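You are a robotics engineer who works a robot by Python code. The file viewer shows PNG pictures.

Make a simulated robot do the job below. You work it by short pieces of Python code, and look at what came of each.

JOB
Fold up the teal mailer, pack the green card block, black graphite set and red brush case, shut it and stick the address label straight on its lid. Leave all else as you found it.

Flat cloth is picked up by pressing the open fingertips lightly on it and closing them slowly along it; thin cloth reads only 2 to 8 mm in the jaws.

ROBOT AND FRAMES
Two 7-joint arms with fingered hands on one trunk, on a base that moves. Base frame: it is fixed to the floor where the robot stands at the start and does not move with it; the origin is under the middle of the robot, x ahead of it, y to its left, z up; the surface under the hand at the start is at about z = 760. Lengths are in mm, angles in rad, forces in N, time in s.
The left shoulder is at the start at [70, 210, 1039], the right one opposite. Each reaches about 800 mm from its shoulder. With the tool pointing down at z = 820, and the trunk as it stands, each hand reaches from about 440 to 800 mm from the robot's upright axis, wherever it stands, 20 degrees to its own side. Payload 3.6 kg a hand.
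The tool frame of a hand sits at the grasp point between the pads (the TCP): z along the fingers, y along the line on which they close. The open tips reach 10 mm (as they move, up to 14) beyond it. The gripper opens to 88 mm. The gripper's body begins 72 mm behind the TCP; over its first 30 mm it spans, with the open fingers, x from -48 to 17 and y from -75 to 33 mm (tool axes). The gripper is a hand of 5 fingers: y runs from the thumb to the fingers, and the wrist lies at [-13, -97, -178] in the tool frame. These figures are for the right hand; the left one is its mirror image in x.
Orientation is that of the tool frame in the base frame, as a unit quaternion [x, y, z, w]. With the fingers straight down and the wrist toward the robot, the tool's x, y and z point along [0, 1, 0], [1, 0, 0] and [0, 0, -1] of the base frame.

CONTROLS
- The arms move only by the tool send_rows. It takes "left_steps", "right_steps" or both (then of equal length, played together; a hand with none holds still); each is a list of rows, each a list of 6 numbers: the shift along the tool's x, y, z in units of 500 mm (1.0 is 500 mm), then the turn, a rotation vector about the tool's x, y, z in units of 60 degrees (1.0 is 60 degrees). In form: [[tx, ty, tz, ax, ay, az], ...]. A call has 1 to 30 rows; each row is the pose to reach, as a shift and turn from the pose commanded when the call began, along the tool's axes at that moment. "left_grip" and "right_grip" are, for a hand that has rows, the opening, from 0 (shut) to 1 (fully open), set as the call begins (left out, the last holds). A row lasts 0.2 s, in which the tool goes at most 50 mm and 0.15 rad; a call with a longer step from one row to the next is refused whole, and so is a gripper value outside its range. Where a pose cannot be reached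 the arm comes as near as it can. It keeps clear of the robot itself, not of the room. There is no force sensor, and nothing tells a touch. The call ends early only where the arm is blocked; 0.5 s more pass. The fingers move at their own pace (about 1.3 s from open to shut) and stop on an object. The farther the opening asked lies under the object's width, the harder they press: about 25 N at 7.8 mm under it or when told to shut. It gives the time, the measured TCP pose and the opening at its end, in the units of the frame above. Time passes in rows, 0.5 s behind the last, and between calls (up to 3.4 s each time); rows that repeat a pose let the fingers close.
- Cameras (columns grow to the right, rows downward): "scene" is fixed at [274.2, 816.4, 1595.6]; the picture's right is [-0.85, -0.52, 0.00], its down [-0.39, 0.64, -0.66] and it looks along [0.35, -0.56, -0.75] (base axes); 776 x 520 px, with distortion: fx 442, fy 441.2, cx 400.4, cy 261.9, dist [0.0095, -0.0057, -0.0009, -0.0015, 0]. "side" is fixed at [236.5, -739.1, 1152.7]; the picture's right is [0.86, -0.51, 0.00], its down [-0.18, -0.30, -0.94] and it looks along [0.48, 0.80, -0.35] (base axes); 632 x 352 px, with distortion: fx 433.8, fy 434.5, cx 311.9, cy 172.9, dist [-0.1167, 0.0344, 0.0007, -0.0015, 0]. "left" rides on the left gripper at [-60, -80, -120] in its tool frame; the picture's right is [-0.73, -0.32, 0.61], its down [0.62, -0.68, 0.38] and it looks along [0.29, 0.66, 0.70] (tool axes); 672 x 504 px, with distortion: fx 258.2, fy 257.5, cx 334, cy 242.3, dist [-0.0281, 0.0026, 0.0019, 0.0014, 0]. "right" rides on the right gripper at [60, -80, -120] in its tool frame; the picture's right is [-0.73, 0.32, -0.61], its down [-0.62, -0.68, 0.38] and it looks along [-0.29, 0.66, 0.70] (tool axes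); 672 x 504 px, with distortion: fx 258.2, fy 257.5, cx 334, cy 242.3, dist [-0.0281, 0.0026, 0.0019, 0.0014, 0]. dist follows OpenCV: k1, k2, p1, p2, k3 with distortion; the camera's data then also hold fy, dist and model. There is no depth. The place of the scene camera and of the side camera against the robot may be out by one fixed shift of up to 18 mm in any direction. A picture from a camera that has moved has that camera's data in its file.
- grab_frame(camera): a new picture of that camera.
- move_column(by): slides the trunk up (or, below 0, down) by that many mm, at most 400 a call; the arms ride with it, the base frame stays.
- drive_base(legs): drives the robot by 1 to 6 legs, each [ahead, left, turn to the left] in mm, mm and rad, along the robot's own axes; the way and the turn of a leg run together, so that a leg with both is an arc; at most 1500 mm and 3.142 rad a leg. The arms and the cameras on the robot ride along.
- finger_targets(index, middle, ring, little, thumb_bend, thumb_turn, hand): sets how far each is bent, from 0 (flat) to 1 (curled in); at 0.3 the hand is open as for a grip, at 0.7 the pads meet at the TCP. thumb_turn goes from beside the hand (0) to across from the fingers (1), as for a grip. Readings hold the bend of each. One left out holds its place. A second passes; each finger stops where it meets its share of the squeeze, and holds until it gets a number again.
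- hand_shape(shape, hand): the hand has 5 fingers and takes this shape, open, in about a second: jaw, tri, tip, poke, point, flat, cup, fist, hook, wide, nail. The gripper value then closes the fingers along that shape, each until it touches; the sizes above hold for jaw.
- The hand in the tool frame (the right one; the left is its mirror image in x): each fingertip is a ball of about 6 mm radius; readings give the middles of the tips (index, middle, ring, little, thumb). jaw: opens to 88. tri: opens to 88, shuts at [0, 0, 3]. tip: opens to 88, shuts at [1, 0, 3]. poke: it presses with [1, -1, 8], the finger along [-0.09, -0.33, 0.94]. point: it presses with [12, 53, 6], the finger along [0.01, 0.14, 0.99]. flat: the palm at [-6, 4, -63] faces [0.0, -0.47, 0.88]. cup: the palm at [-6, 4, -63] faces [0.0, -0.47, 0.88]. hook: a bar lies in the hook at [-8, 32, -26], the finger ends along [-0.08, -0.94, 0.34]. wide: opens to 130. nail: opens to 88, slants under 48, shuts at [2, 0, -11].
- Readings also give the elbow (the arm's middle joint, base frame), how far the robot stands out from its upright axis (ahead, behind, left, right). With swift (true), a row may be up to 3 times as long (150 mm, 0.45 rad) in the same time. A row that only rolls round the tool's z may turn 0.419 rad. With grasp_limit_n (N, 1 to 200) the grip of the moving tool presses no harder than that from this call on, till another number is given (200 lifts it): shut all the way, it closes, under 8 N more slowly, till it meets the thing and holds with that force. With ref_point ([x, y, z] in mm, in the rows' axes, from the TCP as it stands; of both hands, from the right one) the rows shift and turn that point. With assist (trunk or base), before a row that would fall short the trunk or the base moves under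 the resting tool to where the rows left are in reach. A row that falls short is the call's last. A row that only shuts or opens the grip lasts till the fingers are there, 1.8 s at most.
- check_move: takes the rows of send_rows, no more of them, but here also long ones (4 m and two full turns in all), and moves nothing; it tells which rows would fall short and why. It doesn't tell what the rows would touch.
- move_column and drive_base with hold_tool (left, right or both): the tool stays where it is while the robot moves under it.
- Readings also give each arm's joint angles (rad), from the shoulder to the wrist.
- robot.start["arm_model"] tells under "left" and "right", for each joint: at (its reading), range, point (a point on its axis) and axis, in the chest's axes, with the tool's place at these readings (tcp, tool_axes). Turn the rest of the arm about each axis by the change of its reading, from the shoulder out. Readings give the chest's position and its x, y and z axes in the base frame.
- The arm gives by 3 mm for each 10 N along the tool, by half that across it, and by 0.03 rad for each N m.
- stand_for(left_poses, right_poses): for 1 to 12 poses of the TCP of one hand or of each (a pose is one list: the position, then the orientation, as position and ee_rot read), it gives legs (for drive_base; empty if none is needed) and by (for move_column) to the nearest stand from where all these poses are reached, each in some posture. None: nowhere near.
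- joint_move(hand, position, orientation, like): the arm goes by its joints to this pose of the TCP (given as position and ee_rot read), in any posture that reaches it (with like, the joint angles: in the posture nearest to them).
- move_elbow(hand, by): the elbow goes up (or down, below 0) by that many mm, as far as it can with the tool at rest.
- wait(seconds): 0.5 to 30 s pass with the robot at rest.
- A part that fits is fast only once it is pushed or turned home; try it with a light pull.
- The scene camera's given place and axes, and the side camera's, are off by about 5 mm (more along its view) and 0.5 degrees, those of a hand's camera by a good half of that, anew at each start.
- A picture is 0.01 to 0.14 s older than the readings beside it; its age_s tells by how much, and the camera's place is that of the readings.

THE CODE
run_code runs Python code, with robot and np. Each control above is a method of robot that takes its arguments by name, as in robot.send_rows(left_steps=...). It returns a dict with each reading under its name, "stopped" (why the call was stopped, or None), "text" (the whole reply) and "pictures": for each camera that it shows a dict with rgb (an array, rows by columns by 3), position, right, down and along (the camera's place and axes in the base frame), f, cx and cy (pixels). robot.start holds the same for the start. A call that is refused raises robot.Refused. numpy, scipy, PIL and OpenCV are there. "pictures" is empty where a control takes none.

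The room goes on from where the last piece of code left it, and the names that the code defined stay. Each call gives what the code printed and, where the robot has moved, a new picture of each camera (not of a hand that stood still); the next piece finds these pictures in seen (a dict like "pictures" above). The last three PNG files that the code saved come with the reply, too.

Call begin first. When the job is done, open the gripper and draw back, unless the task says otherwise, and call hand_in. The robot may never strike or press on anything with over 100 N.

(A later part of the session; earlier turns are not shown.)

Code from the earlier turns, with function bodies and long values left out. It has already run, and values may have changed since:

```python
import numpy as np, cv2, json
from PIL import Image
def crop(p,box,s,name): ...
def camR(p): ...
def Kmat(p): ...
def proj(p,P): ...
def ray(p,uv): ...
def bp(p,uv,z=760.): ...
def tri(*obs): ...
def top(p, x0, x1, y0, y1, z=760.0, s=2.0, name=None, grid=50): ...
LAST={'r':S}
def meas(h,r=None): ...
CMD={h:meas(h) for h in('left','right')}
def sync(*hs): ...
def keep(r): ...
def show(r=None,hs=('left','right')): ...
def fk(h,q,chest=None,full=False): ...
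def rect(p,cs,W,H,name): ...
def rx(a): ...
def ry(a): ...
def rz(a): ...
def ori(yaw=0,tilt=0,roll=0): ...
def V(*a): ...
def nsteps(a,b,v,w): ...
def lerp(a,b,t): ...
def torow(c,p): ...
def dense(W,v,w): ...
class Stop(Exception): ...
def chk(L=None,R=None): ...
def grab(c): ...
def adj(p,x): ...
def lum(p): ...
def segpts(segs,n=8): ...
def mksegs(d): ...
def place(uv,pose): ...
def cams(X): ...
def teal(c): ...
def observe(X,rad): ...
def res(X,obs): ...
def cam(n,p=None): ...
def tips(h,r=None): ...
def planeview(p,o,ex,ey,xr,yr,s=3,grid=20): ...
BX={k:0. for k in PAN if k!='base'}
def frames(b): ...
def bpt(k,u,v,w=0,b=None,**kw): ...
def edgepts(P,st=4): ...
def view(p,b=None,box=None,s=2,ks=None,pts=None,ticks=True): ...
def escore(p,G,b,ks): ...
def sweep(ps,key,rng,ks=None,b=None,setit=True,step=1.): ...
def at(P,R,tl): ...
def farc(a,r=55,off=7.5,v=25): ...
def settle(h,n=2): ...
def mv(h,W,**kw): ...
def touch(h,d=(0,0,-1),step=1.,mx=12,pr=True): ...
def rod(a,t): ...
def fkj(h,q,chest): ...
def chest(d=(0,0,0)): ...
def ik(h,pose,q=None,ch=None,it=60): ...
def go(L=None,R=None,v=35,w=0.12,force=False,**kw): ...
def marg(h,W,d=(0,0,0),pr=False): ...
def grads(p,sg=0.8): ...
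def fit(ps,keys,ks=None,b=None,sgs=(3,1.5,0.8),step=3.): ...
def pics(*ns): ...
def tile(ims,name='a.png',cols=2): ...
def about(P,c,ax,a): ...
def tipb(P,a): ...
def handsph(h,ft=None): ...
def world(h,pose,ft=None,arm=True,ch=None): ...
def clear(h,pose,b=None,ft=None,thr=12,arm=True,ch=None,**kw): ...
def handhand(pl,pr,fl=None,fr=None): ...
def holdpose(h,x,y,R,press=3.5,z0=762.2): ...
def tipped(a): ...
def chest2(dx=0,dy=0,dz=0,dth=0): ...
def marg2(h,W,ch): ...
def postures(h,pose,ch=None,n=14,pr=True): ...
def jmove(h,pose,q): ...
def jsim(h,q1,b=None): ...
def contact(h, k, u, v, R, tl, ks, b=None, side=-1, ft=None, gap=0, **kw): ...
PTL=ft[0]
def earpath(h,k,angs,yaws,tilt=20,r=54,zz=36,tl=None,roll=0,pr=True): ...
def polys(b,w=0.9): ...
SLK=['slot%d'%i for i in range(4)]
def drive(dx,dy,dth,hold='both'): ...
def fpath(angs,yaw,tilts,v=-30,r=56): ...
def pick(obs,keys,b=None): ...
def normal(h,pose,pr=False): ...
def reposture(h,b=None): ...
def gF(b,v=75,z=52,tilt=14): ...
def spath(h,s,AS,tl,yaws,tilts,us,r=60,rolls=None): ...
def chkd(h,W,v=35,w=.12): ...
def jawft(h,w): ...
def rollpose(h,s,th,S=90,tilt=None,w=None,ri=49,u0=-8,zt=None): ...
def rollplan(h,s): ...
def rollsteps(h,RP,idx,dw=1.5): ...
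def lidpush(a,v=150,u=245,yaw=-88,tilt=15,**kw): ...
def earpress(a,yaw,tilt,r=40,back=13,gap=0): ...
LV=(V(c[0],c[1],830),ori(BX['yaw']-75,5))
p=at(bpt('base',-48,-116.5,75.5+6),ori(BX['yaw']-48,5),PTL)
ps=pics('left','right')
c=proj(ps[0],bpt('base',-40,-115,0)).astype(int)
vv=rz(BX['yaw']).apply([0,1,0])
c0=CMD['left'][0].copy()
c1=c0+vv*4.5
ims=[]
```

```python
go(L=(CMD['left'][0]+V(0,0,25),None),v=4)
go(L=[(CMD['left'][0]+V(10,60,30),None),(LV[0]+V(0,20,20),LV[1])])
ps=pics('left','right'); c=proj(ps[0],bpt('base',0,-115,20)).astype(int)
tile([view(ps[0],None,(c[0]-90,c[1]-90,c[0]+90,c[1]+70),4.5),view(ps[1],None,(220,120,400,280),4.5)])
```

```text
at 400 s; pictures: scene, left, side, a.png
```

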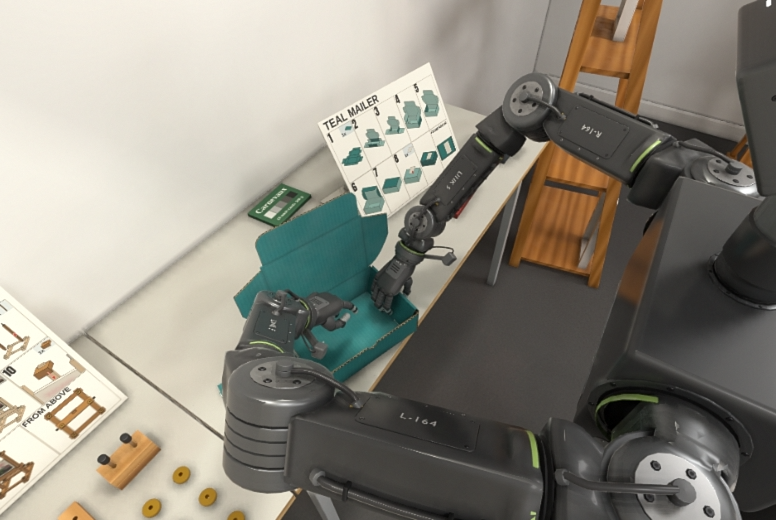

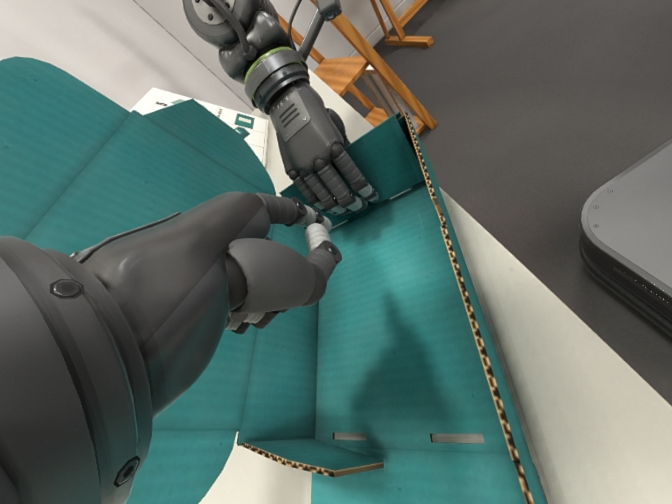

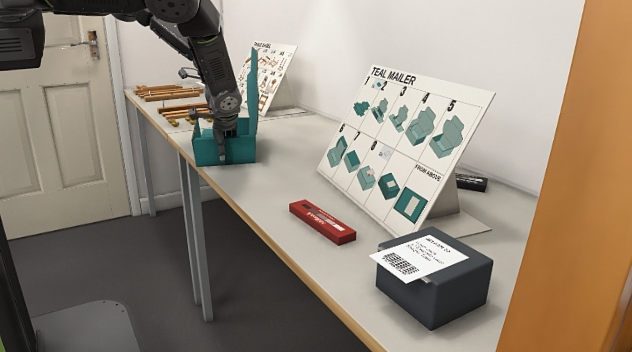

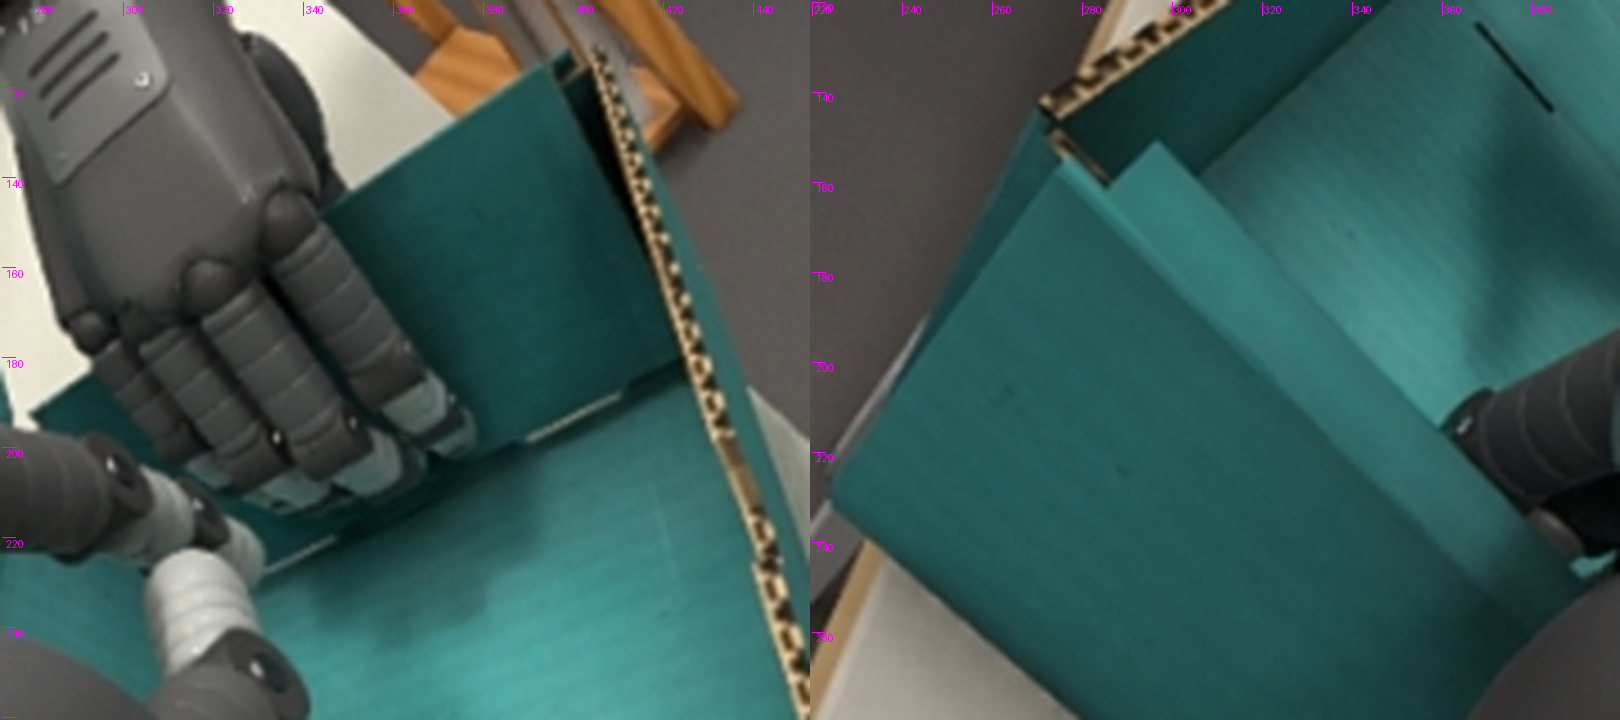

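```python
ps=pics('left','right'); print(fit(ps,['x','y','yaw'],ks=['base','F','SR','B','lid']+SLK[::2]*3,sgs=(1.5,.8)))
p,w,kw,t=rollpose('right',-1,138,zt=42,u0=-2); print(p[0],w,t)
go(R=[p]*3,rg=w/88,v=4,w=.03,quiet=False)
pl=at(bpt('base',-46,-115.5,77.5+6),ori(BX['yaw']-48,0),PTL); print(handhand(pl,meas('right')))
go(L=[(CMD['left'][0]+V(0,0,30),None),(pl[0]+V(0,0,30),pl[1]),(pl[0]+V(0,0,6),pl[1])],v=20); settle('left',3); show(hs=['left'])
ps=pics('left','right')
tile([view(ps[0],None,(290,190,430,310),5),view(ps[1],None,(230,140,370,260),5)])
T=frames(BX)['base']; print(((tips('left')[0]-T[1])@T[0]).round(1))
```

```text
{'x': 631.0, 'y': 438.6, 'yaw': -19.8}
[594.30266638 342.23147672 807.31406824] 39.854792713482034 2.4873039672479074
right [593.8 343.4 806.5] err [-0.5  1.2 -0.8] [ 0.2 -0.2  0.1] w 39.1 q [ 1.62  0.55 -2.43  1.56 -0.28  0.17  1.74] elb [ 427.   92. 1195.]
t 402.0 stopped None base [85.0, 442.2, 0.012] chest [88.4, 441.9, 1204.8]
(23, 'index', 'palm')
left [538.8 401.5 851.7] err [-0.7  2.   0.3] [0.3 0.2 0. ] w 0.0 q [ 1.86  0.04 -2.56  1.74 -0.09 -0.13  2.09] elb [ 454.  654. 1270.]
t 405.3 stopped None base [85.0, 442.2, 0.012] chest [88.2, 441.9, 1204.7]
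[ -47.5 -112.9   90. ]
at 405 s; pictures: scene, right, left, side, a.png
```

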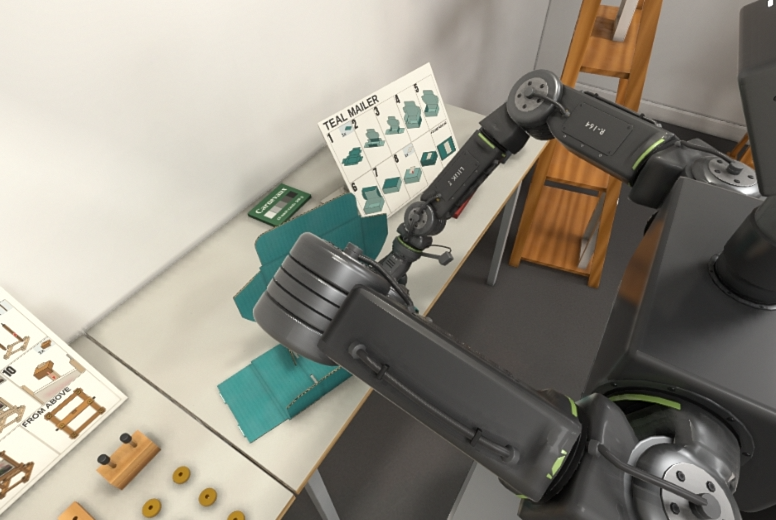

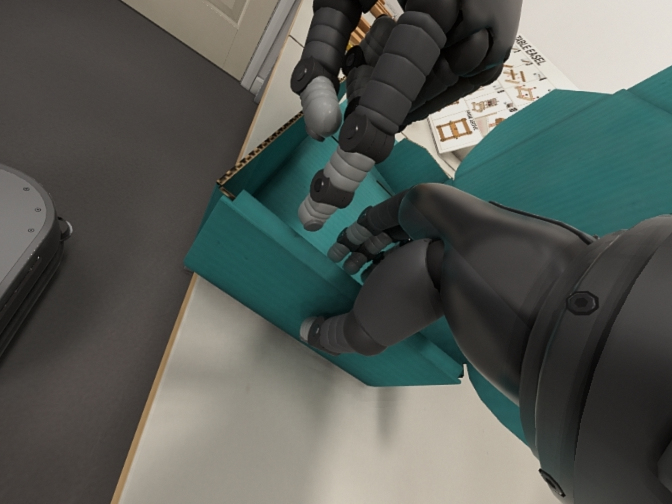

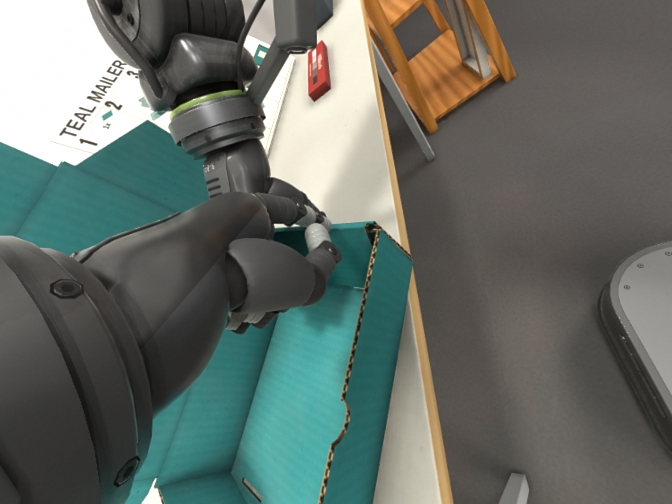

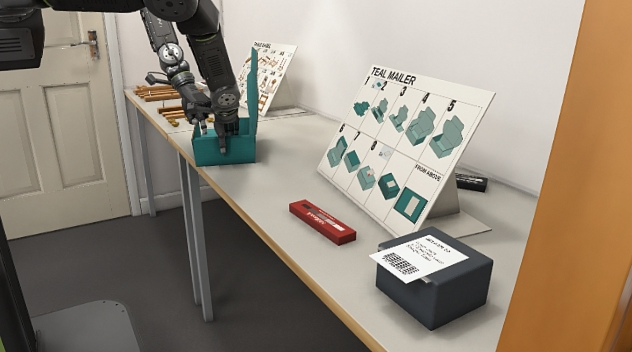

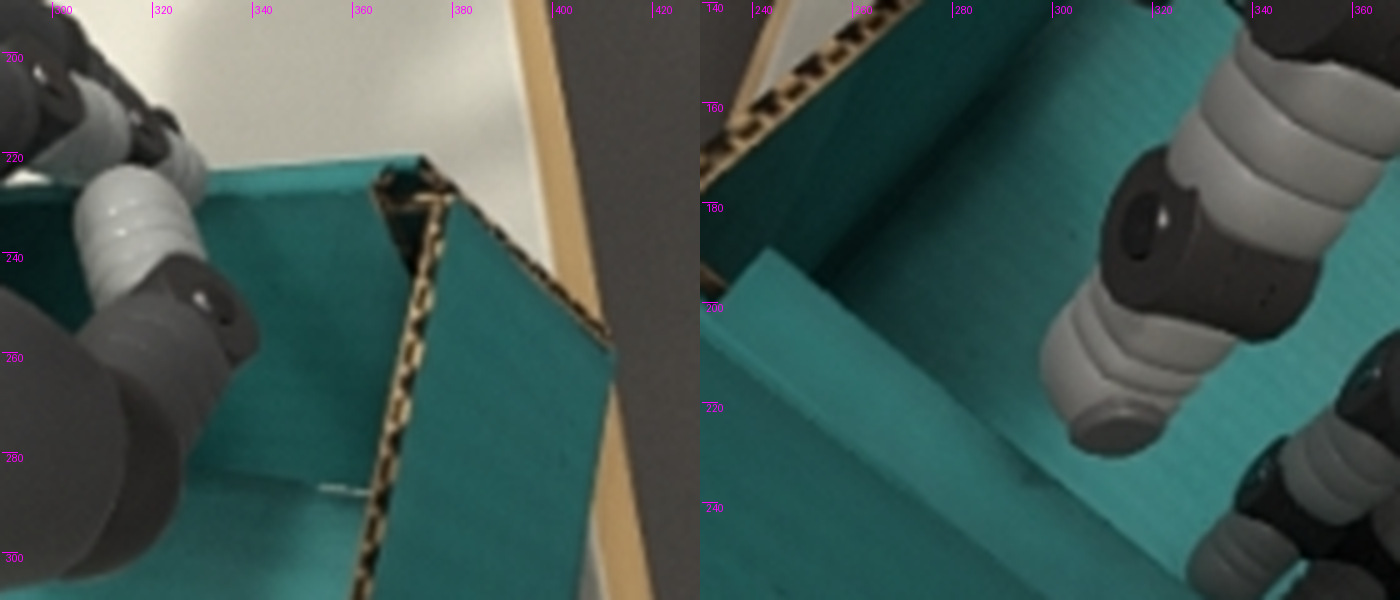

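```python
BX.update(SR=88,TR=75,IR=80)
print(pick([(ps[0],'IR',-27.5,-274,(353.5,287))],['IR']))
vv=rz(BX['yaw']).apply([0,1,0]); c1=CMD['left'][0]-vv*3.5; ims=[]
go(L=(c1,None))
for i,dz in enumerate((-5,-9,-13,-16,-19)):
    r=go(L=(c1+V(0,0,dz)+vv*max(0,-dz-8)*.15,None),v=3,tol=20)
    print((meas('left')[0]-CMD['left'][0]).round(1),((tips('left')[0]-T[1])@T[0]).round(1),r['left_bend'][0],'R',r['right_grip_width'])
    if i in(1,4): ims+= [view(cam('left',grab('left')),None,(290,190,430,310),5),view(cam('right',grab('right')),None,(210,160,350,280),5)]
tile(ims)
```

```text
({'IR': 80.3}, array([1. , 0.6]))
[ 0.4 -0.1 -0.3] [ -45.8 -118.1   84.4] 0.29 R 39.0
[0.3 0.8 0.8] [ -46.2 -117.1   81.7] 0.28 R 39.0
[ 0.6 -0.9  3.2] [ -45.  -119.4   80.9] 0.28 R 39.0
[ 0.4 -0.4  3.8] [ -45.5 -118.6   78.9] 0.28 R 39.0
[ 1.2 -2.5  6.4] [ -44.  -119.9   78.8] 0.27 R 39.0
at 410 s; pictures: scene, left, side, a.png
```

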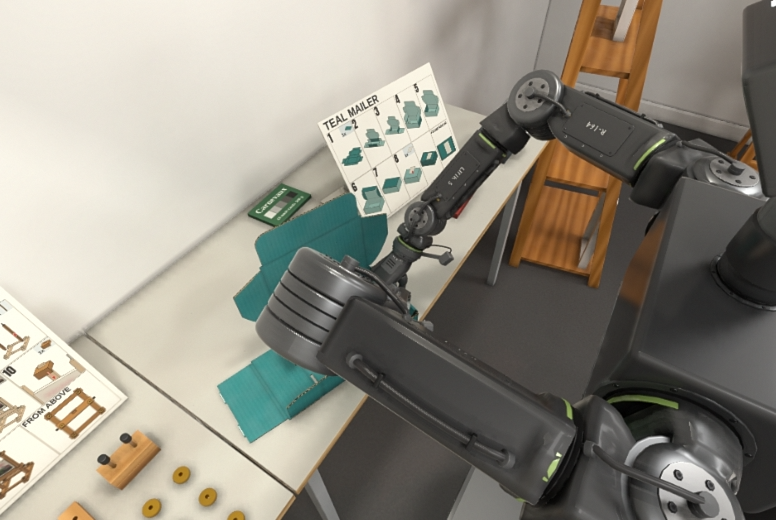

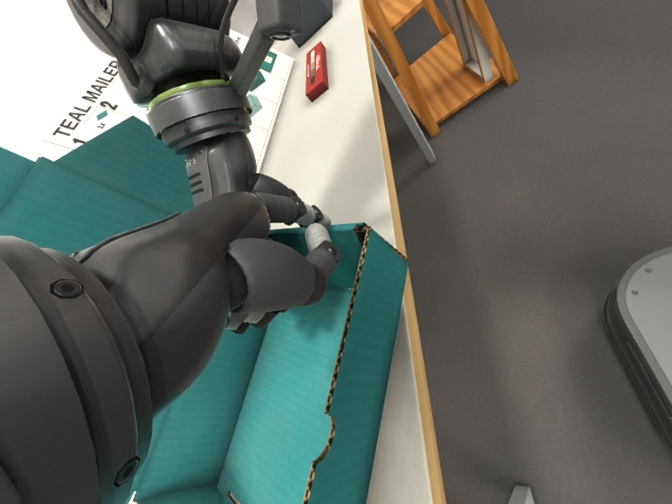

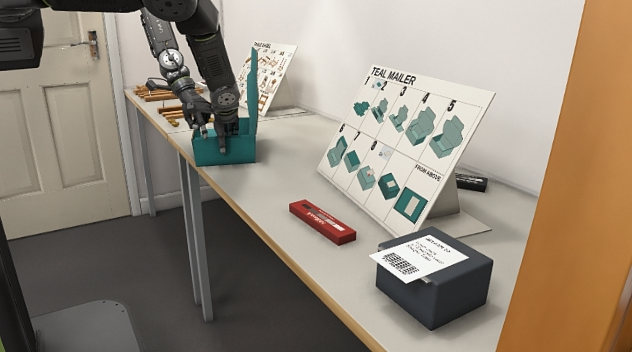

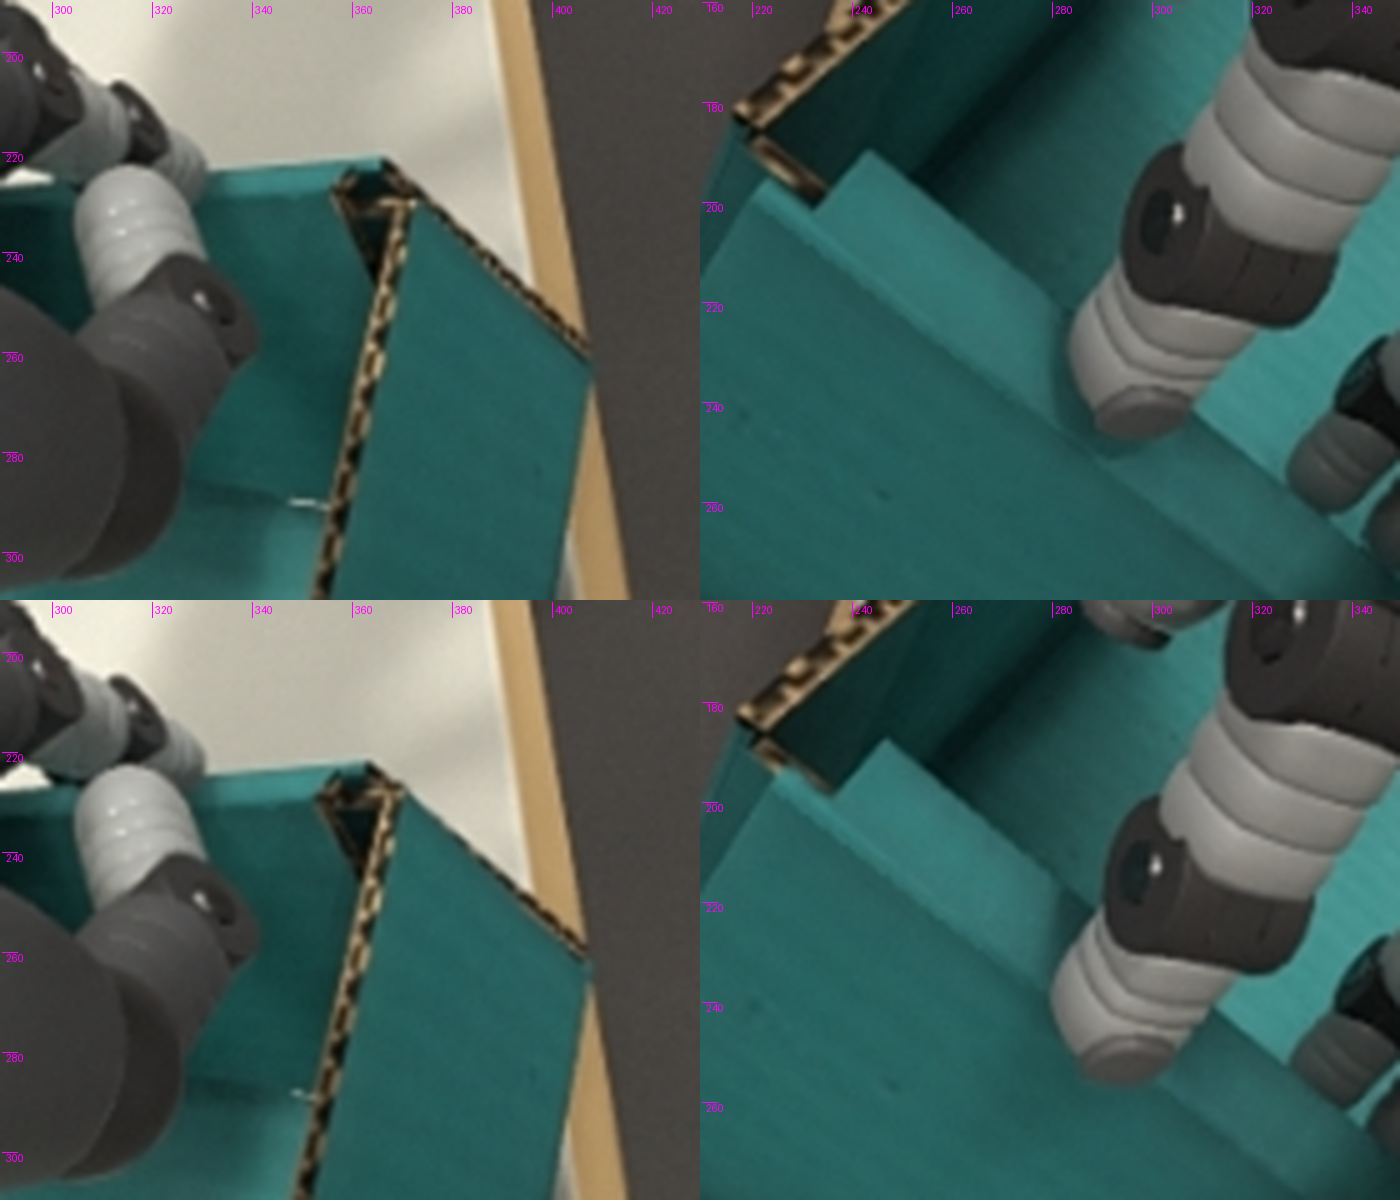

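```python
go(L=(c1+V(0,0,-4),None),v=4); c2=c1+vv*3; go(L=(c2+V(0,0,-4),None)); ims=[]
for i,dz in enumerate((-9,-13,-16,-19,-22)):
    cur=((tips('left')[0]-T[1])@T[0])[1]
    if i>0: c2=c2+vv*np.clip(-115-cur,-1.5,2)
    r=go(L=(c2+V(0,0,dz),None),v=3,tol=20)
    print((meas('left')[0]-CMD['left'][0]).round(1),((tips('left')[0]-T[1])@T[0]).round(1),r['left_bend'][0],'R',r['right_grip_width'])
    if i in(2,4): ims+= [view(cam('left',grab('left')),None,(290,190,430,310),5),view(cam('right',grab('right')),None,(210,160,350,280),5)]
tile(ims)
```

```text
[ 0.3 -0.8  2. ] [ -46.  -114.8   83.1] 0.3 R 39.0
[-1.2  1.   1. ] [ -47.3 -115.3   77.5] 0.29 R 39.0
[-1.5 -0.3  0.8] [ -46.6 -117.    74.1] 0.27 R 39.0
[0.5 0.3 0.9] [ -45.5 -111.9   71.1] 0.3 R 39.0
[ 0.9 -0.1  0.2] [ -44.4 -114.2   68. ] 0.29 R 39.0
at 416 s; pictures: scene, left, side, a.png
```

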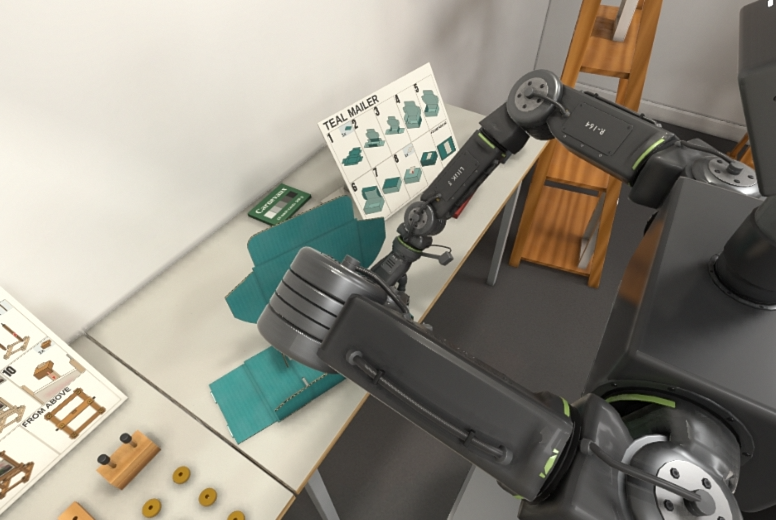

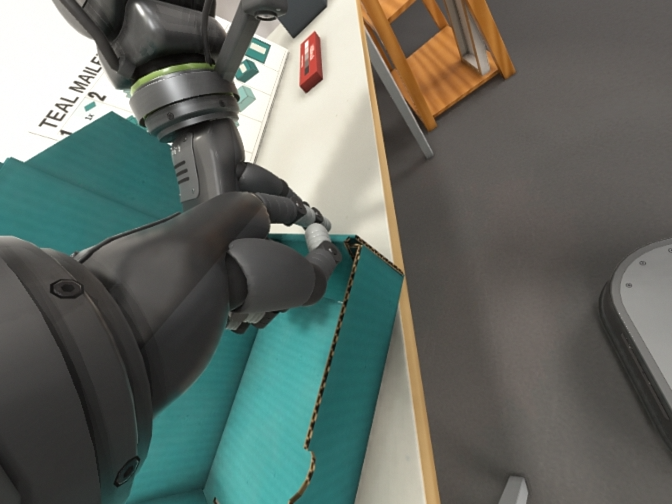

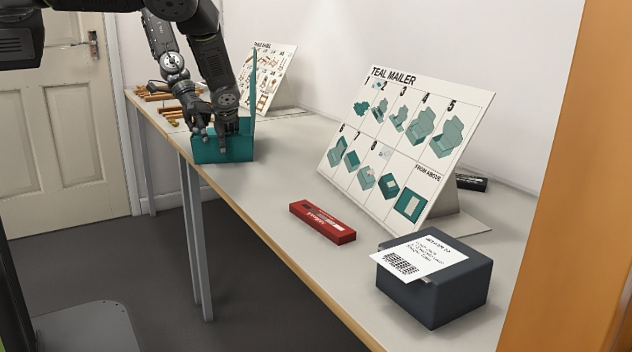

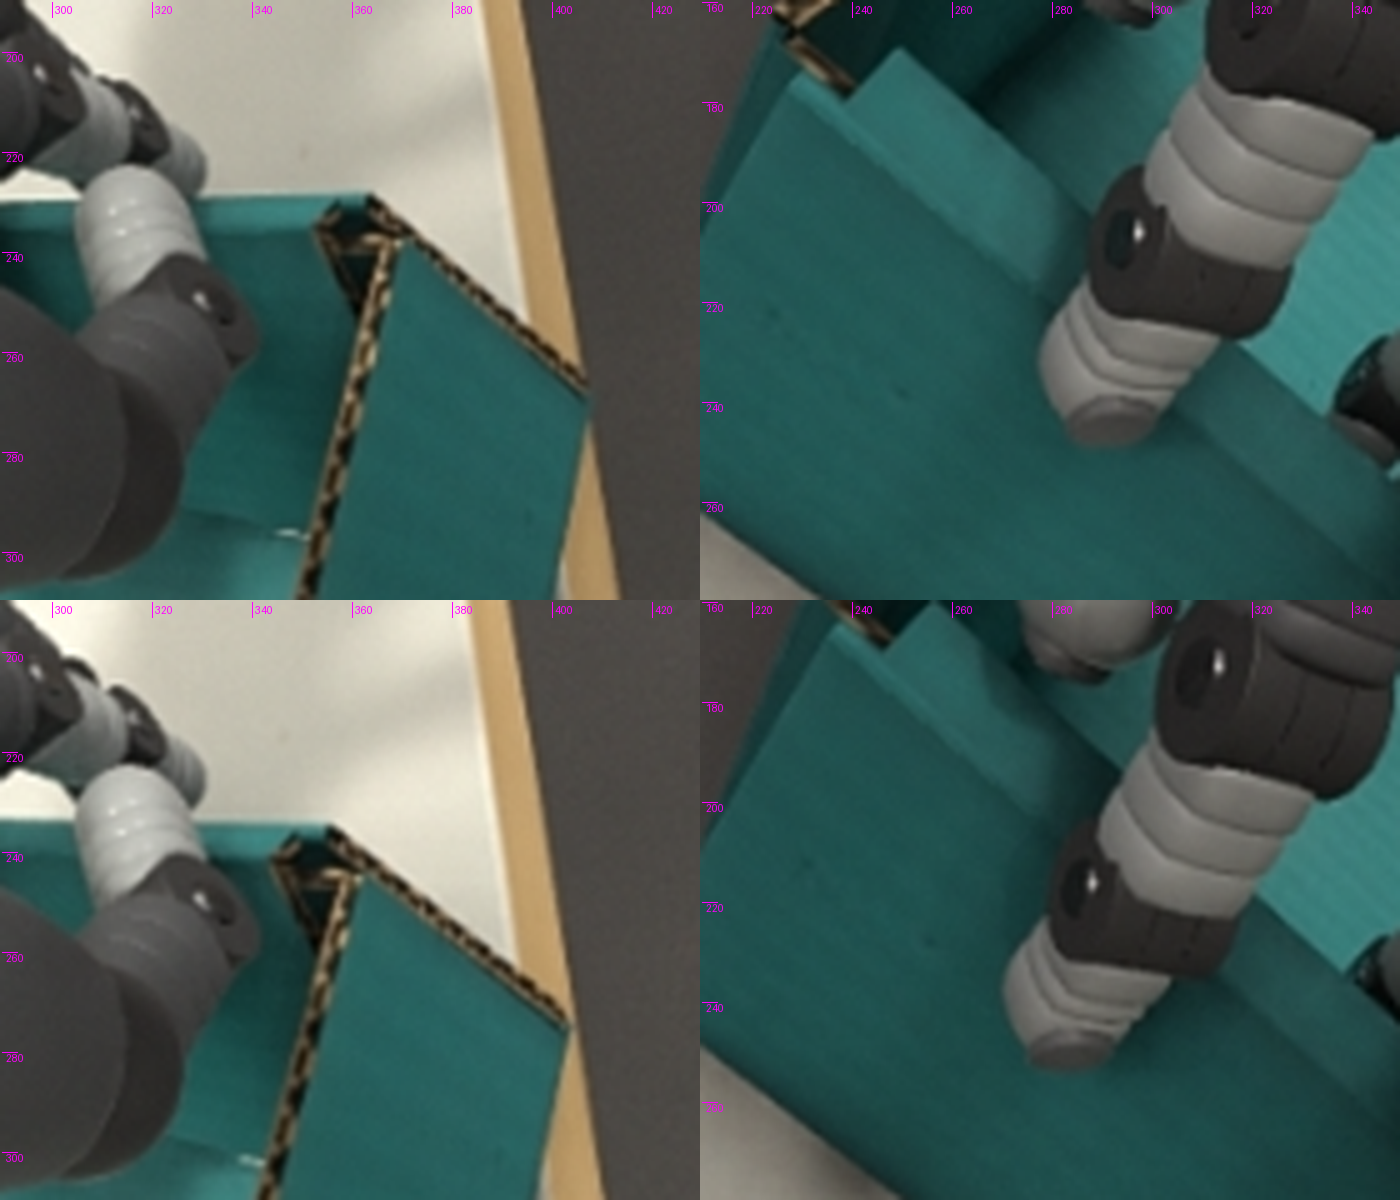

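```python
go(L=(CMD['left'][0]-vv*3+V(0,0,40),None),v=8)
go(L=[(CMD['left'][0]+V(0,60,30),None),(V(600,640,910),ori(-80,15))],R=[(CMD['right'][0]+vv*8+V(0,0,0),None)],rg=0.6)
go(R=(CMD['right'][0]+V(0,0,70),None))
BX.update(y=455,x=636,yaw=-17)
ps=pics('scene','left','right'); print(fit(ps,['x','y','yaw'],ks=['base','SL','IL','F','eFL','B','lid','dL','dR']+SLK[::2]*3,sgs=(3,1.5,.8)))
print(fit(ps,['SR','IR'],ks=['SR','IR'],sgs=(2,.8)),fit(ps,['B','F'],ks=['B','lid','dL','dR','F','eFL','eBL'],sgs=(1.5,.8)))
def campose(h,C,R): return at(C,R,V(60 if h=='right' else -60,-80,-120))
C=bpt('base',-135,-116,108)
for yaw,tilt in((25,50),(35,50),(15,45),(30,42)):
    p=campose('right',C,ori(BX['yaw']+yaw,tilt)); print(yaw,tilt,p[0].round(),clear('right',p,ft=jawft('right',5),thr=20),chkd('right',[(p[0]+V(0,0,50),p[1]),p])[:140])
view(ps[1],BX,(290,60,560,400),2.4).save('a.png')
```

```text
{'x': 636.4, 'y': 454.8, 'yaw': -22.0}
{'SR': 86.7, 'IR': 85.8} {'B': 86.3, 'F': 85.8}
25 50 [614. 345. 854.] {'thumb:TR': 5, 'thumb:IR': 5, 'thumb:SR': 11, 'thumb:eBR': 14, 'middle:TR': 15, 'middle:IR': 15, 'ring:SR': 18, 'ring:TR': 18, 'ring:IR': 18} every row is in reach
35 50 [621. 372. 854.] {'thumb:TR': 19, 'thumb:IR': 19} every row is in reach
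15 45 [601. 321. 841.] {'index:SR': 4, 'index:TR': 4, 'thumb:SR': 6, 'thumb:TR': 6, 'index:IR': 7, 'thumb:IR': 12, 'index:eBR': 13, 'middle:SR': 14, 'middle:TR': 14} every row is in reach
30 42 [615. 358. 834.] {'ring:TR': -2, 'ring:IR': -2, 'ring:eBR': 1, 'thumb:TR': 1, 'thumb:IR': 1, 'ring:SR': 5, 'little:SR': 6, 'little:TR': 6, 'thumb:SR': 7} every row is in reach
at 421 s; pictures: scene, right, left, side, a.png
```

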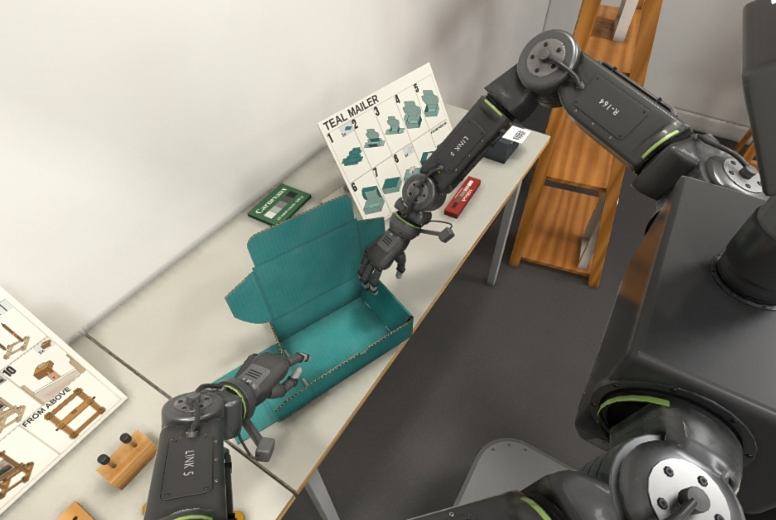

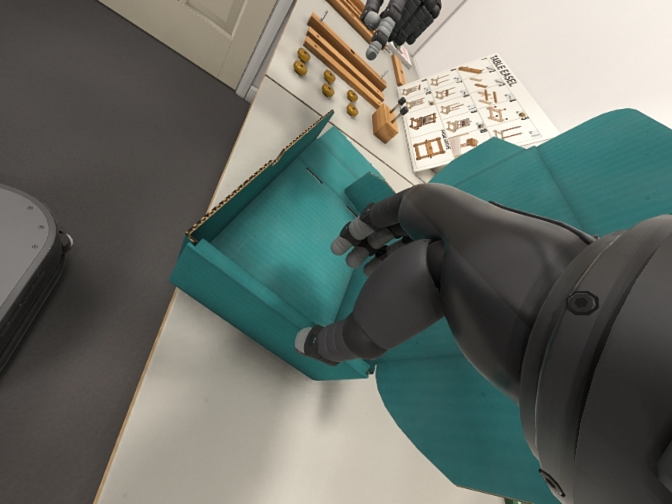

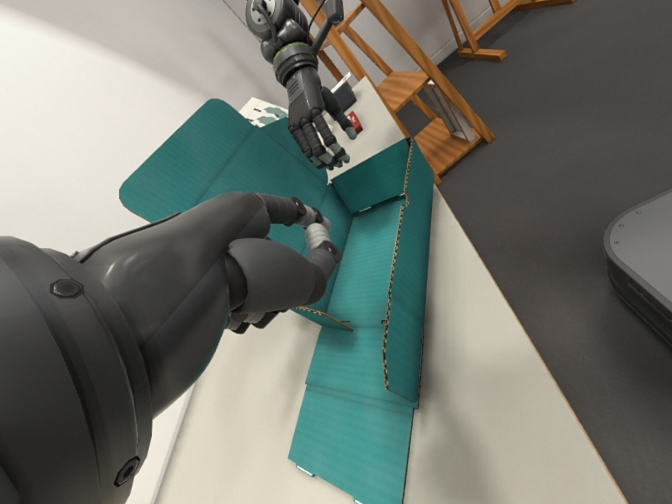

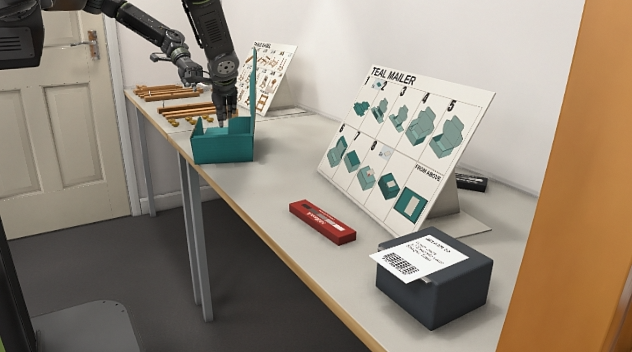

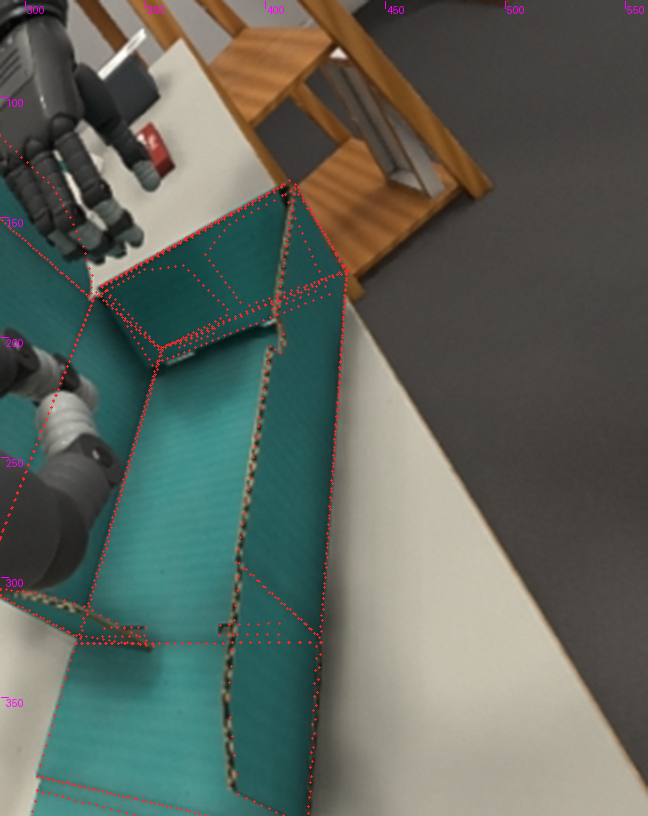

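```python
p=campose('right',C+V(0,0,4),ori(BX['yaw']+35,50))
go(R=[(CMD['right'][0]+V(0,0,30),None),(p[0]+V(0,0,50),p[1])],rg=0.1); go(R=[p,p,p],v=15,quiet=False)
pr=cam('right',grab('right'))
o=bpt('base',-74.5,0,0); ev=rz(BX['yaw']).apply([0,-1,0])
Image.fromarray(planeview(pr,o,ev,V(0,0,-1),(85,135),(-90,-50),s=22,grid=5)).save('a.png')
```

```text
right [619.4 370.  859.6] err [-1.5 -1.6  1.9] [ 0.1 -0.1  0.1] w 6.9 q [ 0.92  0.66 -1.82  1.8  -0.86 -1.18  2.04] elb [ 359.   68. 1041.]
t 425.1 stopped None base [85.0, 442.2, 0.012] chest [87.9, 443.1, 1206.2]
at 425 s; pictures: scene, right, side, a.png
```

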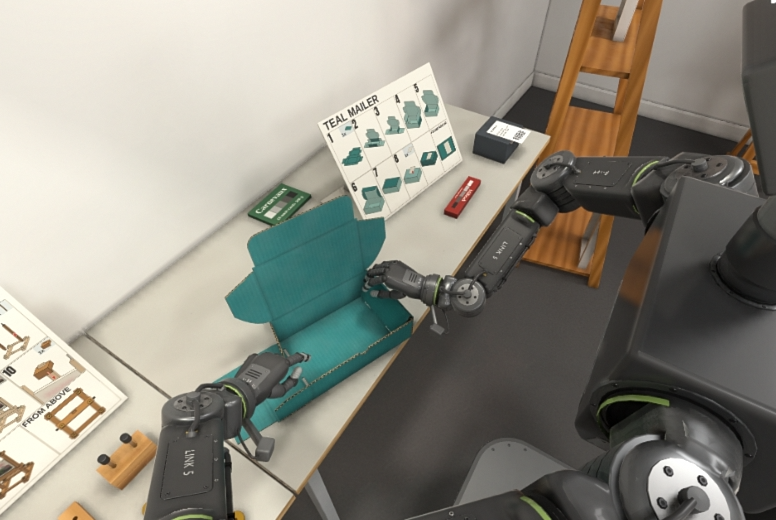

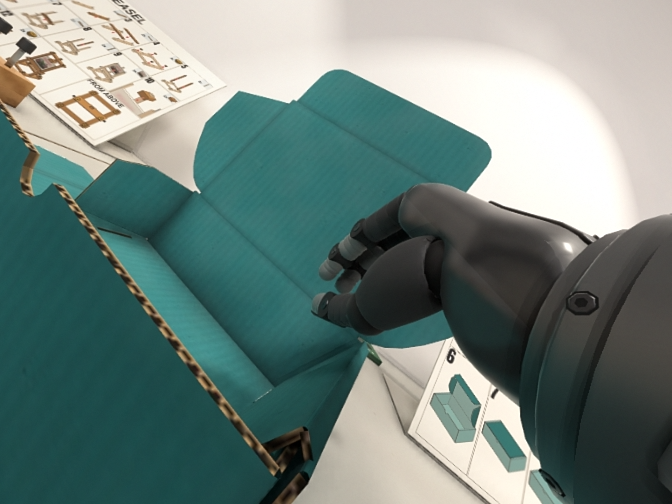

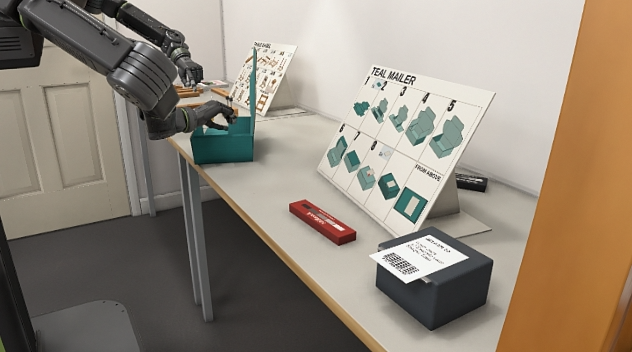

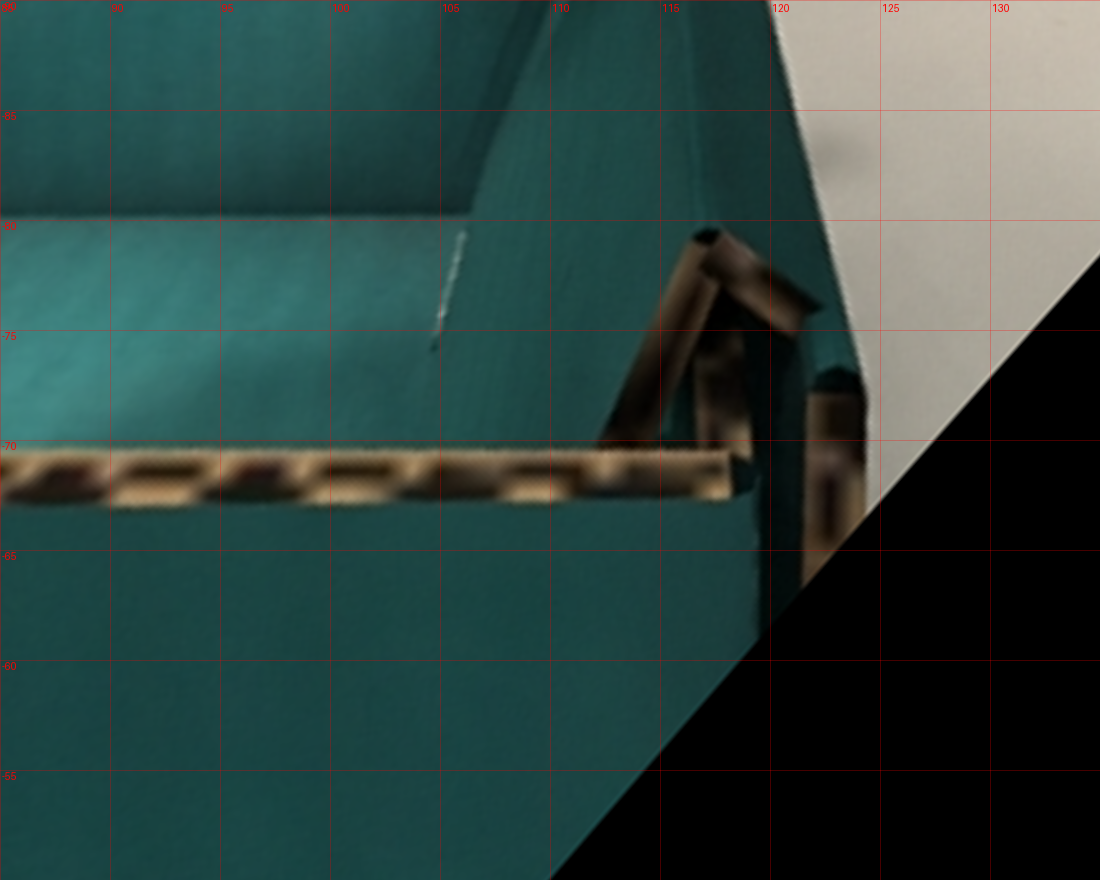

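```python
go(R=[(CMD['right'][0]+V(0,0,45),None),(V(590,300,900),ori(60,10))],rg=0.5)
keep(robot.hand_shape(shape='jaw',hand='left')); go(L=[CMD['left']]*2,lg=0.4)
ps=pics('scene','left','right'); BX.update(SR=88,TR=58,IR=101); print(fit(ps,['x','y','yaw'],ks=['base','SL','IL','F','eFL','B','lid','dL','dR','SR']+SLK[::2]*3,sgs=(1.5,.8)))
c=bpt('base',-5,25); HL=holdpose('left',c[0],c[1],ori(BX['yaw']-65,0),press=0); print(clear('left',HL,thr=15))
go(L=[(HL[0]+V(0,0,110),HL[1]),(HL[0]+V(0,0,6),HL[1])]); go(L=(HL[0]+V(0,0,-7),HL[1]),v=4,quiet=False)
ft=np.array(LAST['r']['right_fingertips']); TIPR=(ft[0]+ft[1])/2; print(TIPR)
RR=ori(BX['yaw']+90,0,1)
def ridge(v,z,u=0): return at(bpt('base',u,v,z),RR,TIPR)
def inbox(P,b=None):
    T=frames(b or BX)['base']; return ((np.array(P)-T[1])@T[0]).round(1)
go(R=[ridge(-108,115),ridge(-108,90)],v=20); settle('right',3); print(inbox(tips('right')))
ps=pics('left','right'); c=proj(ps[0],bpt('base',-20,-115,50)).astype(int)
tile([view(ps[0],BX,(c[0]-90,max(c[1]-80,0),c[0]+90,max(c[1]-80,0)+160),4.4,ks=['SR','TR','IR']),view(ps[1],BX,(180,160,400,360),3.5,ks=['SR','TR','IR'])])
```

```text
{'x': 635.4, 'y': 453.7, 'yaw': -22.0}
{'thumb:base': 0, 'index:base': 0, 'middle:base': 0, 'ring:base': 2, 'thumb:table': 2, 'index:table': 2, 'middle:table': 2, 'ring:table': 4, 'little:base': 12}
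left [641.5 476.2 773.8] err [ 1.4 -2.5 10. ] [0.  0.  0.1] w 35.9 q [ 1.33  0.22 -2.15  0.9  -0.51  0.65  1.68] elb [ 444.  703. 1120.]
t 435.2 stopped None base [85.0, 442.2, 0.012] chest [84.4, 440.8, 1205.5]
[-2.45 27.65  3.9 ]
[[  -6.6 -108.8   88.4]
 [   7.3 -109.3   88. ]
 [  20.9 -108.1   91.4]
 [  33.5 -106.5  101.4]
 [  -1.9 -165.7   89.1]]
at 438 s; pictures: scene, right, left, side, a.png
```

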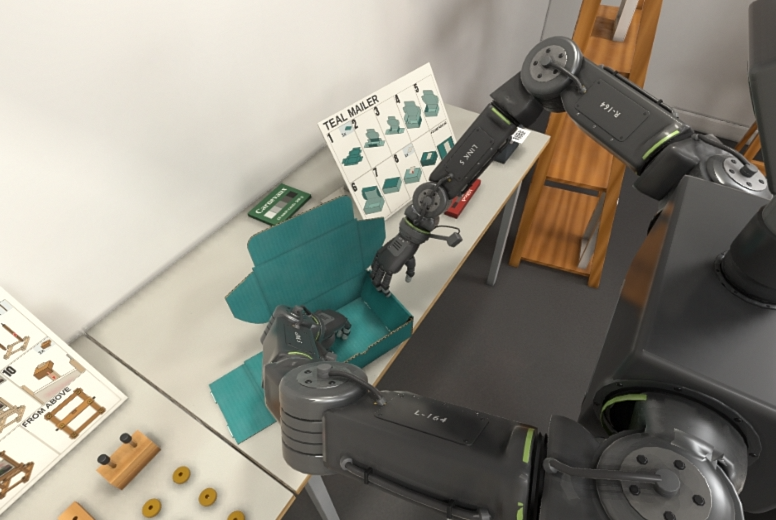

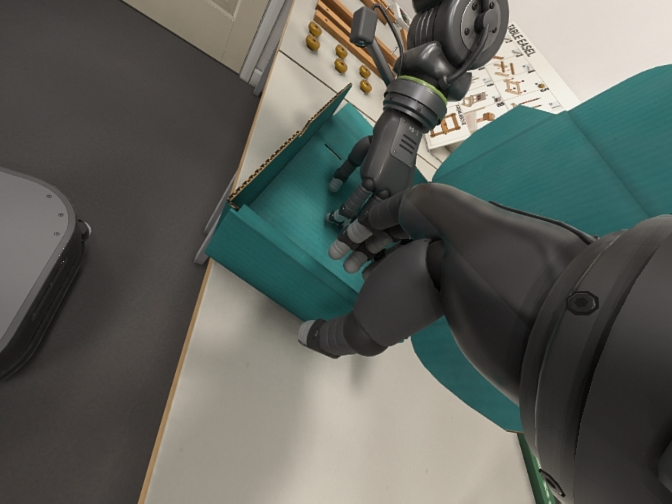

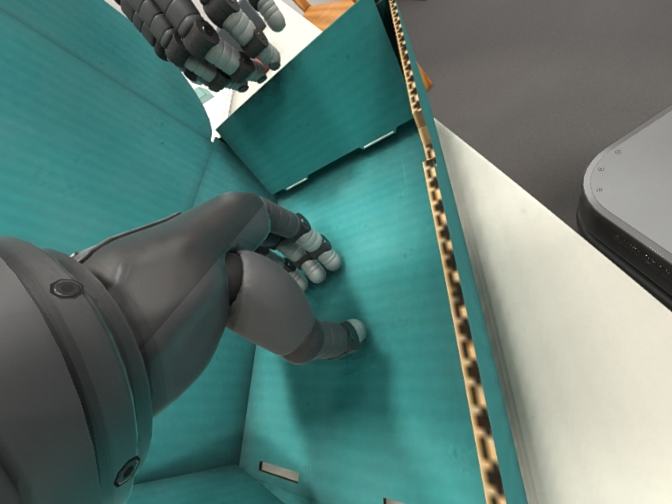

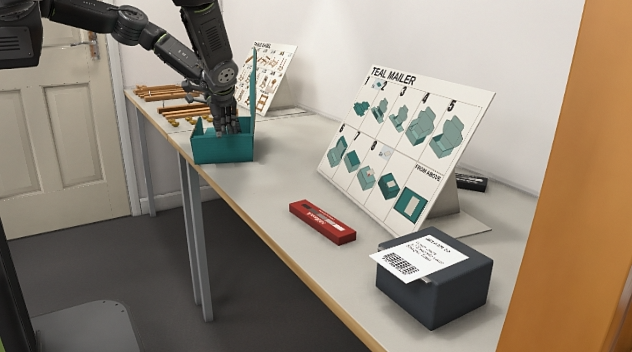

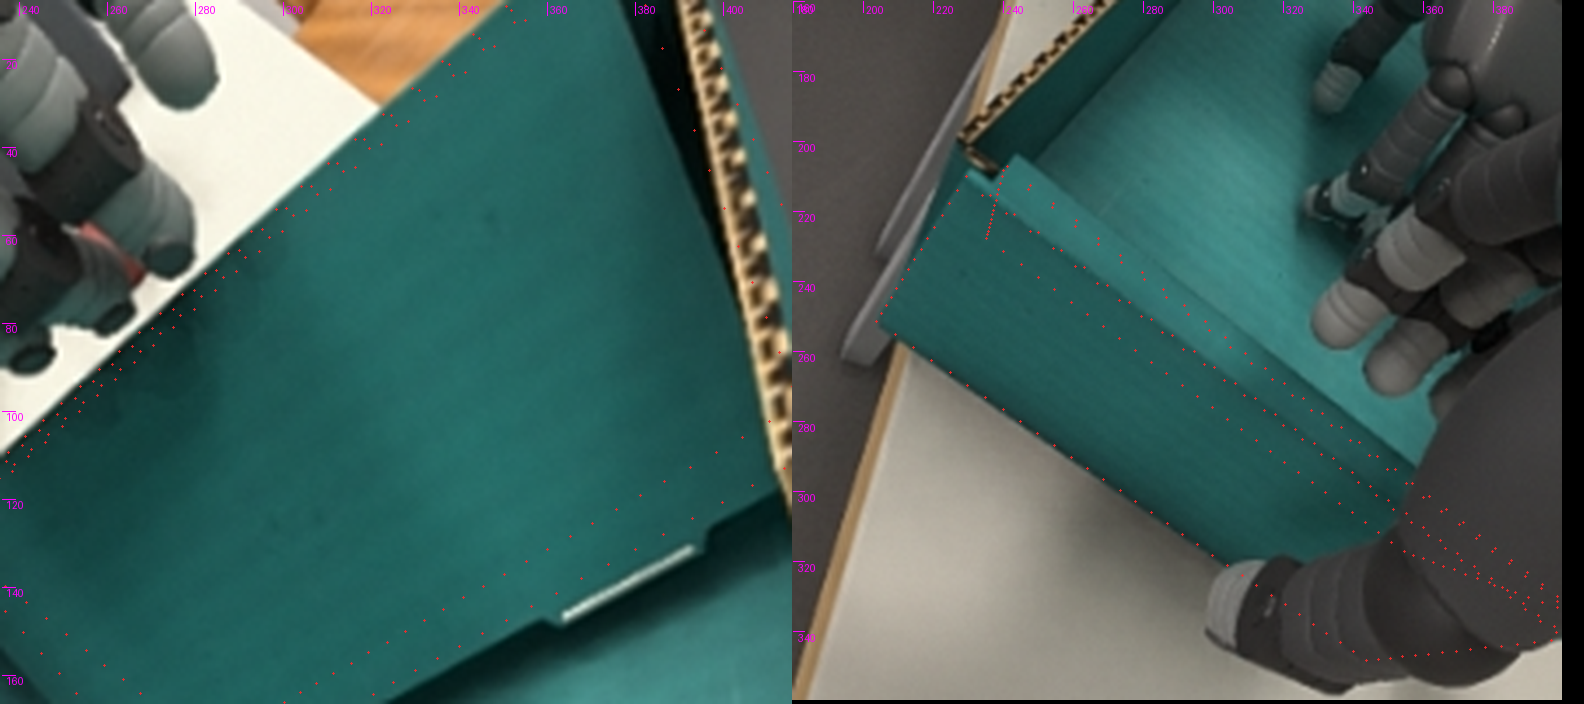

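```python
ims=[]
def snap():
    ps=pics('left','right'); return [view(ps[0],None,(190,0,450,230),2.6),view(ps[1],None,(160,170,420,400),2.6)]
for i,(v,z) in enumerate(((-107,82),(-113,81),(-120,81),(-127,81),(-133,80.5))):
    r=go(R=ridge(v,z),v=3,tol=20); print(v,z,inbox(tips('right')[:2]).tolist(),(meas('right')[0]-CMD['right'][0]).round(1))
    if i in(2,4): ims+=snap()
tile(ims)
```

```text
-107 82 [[-6.9, -108.1, 83.3], [7.0, -108.6, 82.8]] [-0.4 -1.3  1.1]
-113 81 [[-6.5, -111.7, 81.3], [6.7, -112.0, 81.3]] [0.8 0.8 0.1]
-120 81 [[-5.9, -118.6, 82.9], [7.4, -115.5, 81.3]] [1.1 1.2 0.4]
-127 81 [[-6.3, -127.3, 85.8], [7.7, -133.9, 86.6]] [ 0.8 -0.5  3.6]
-133 80.5 [[-8.0, -125.6, 83.9], [6.1, -129.5, 85.0]] [0.6 2.9 3.5]
at 444 s; pictures: scene, right, side, a.png
```

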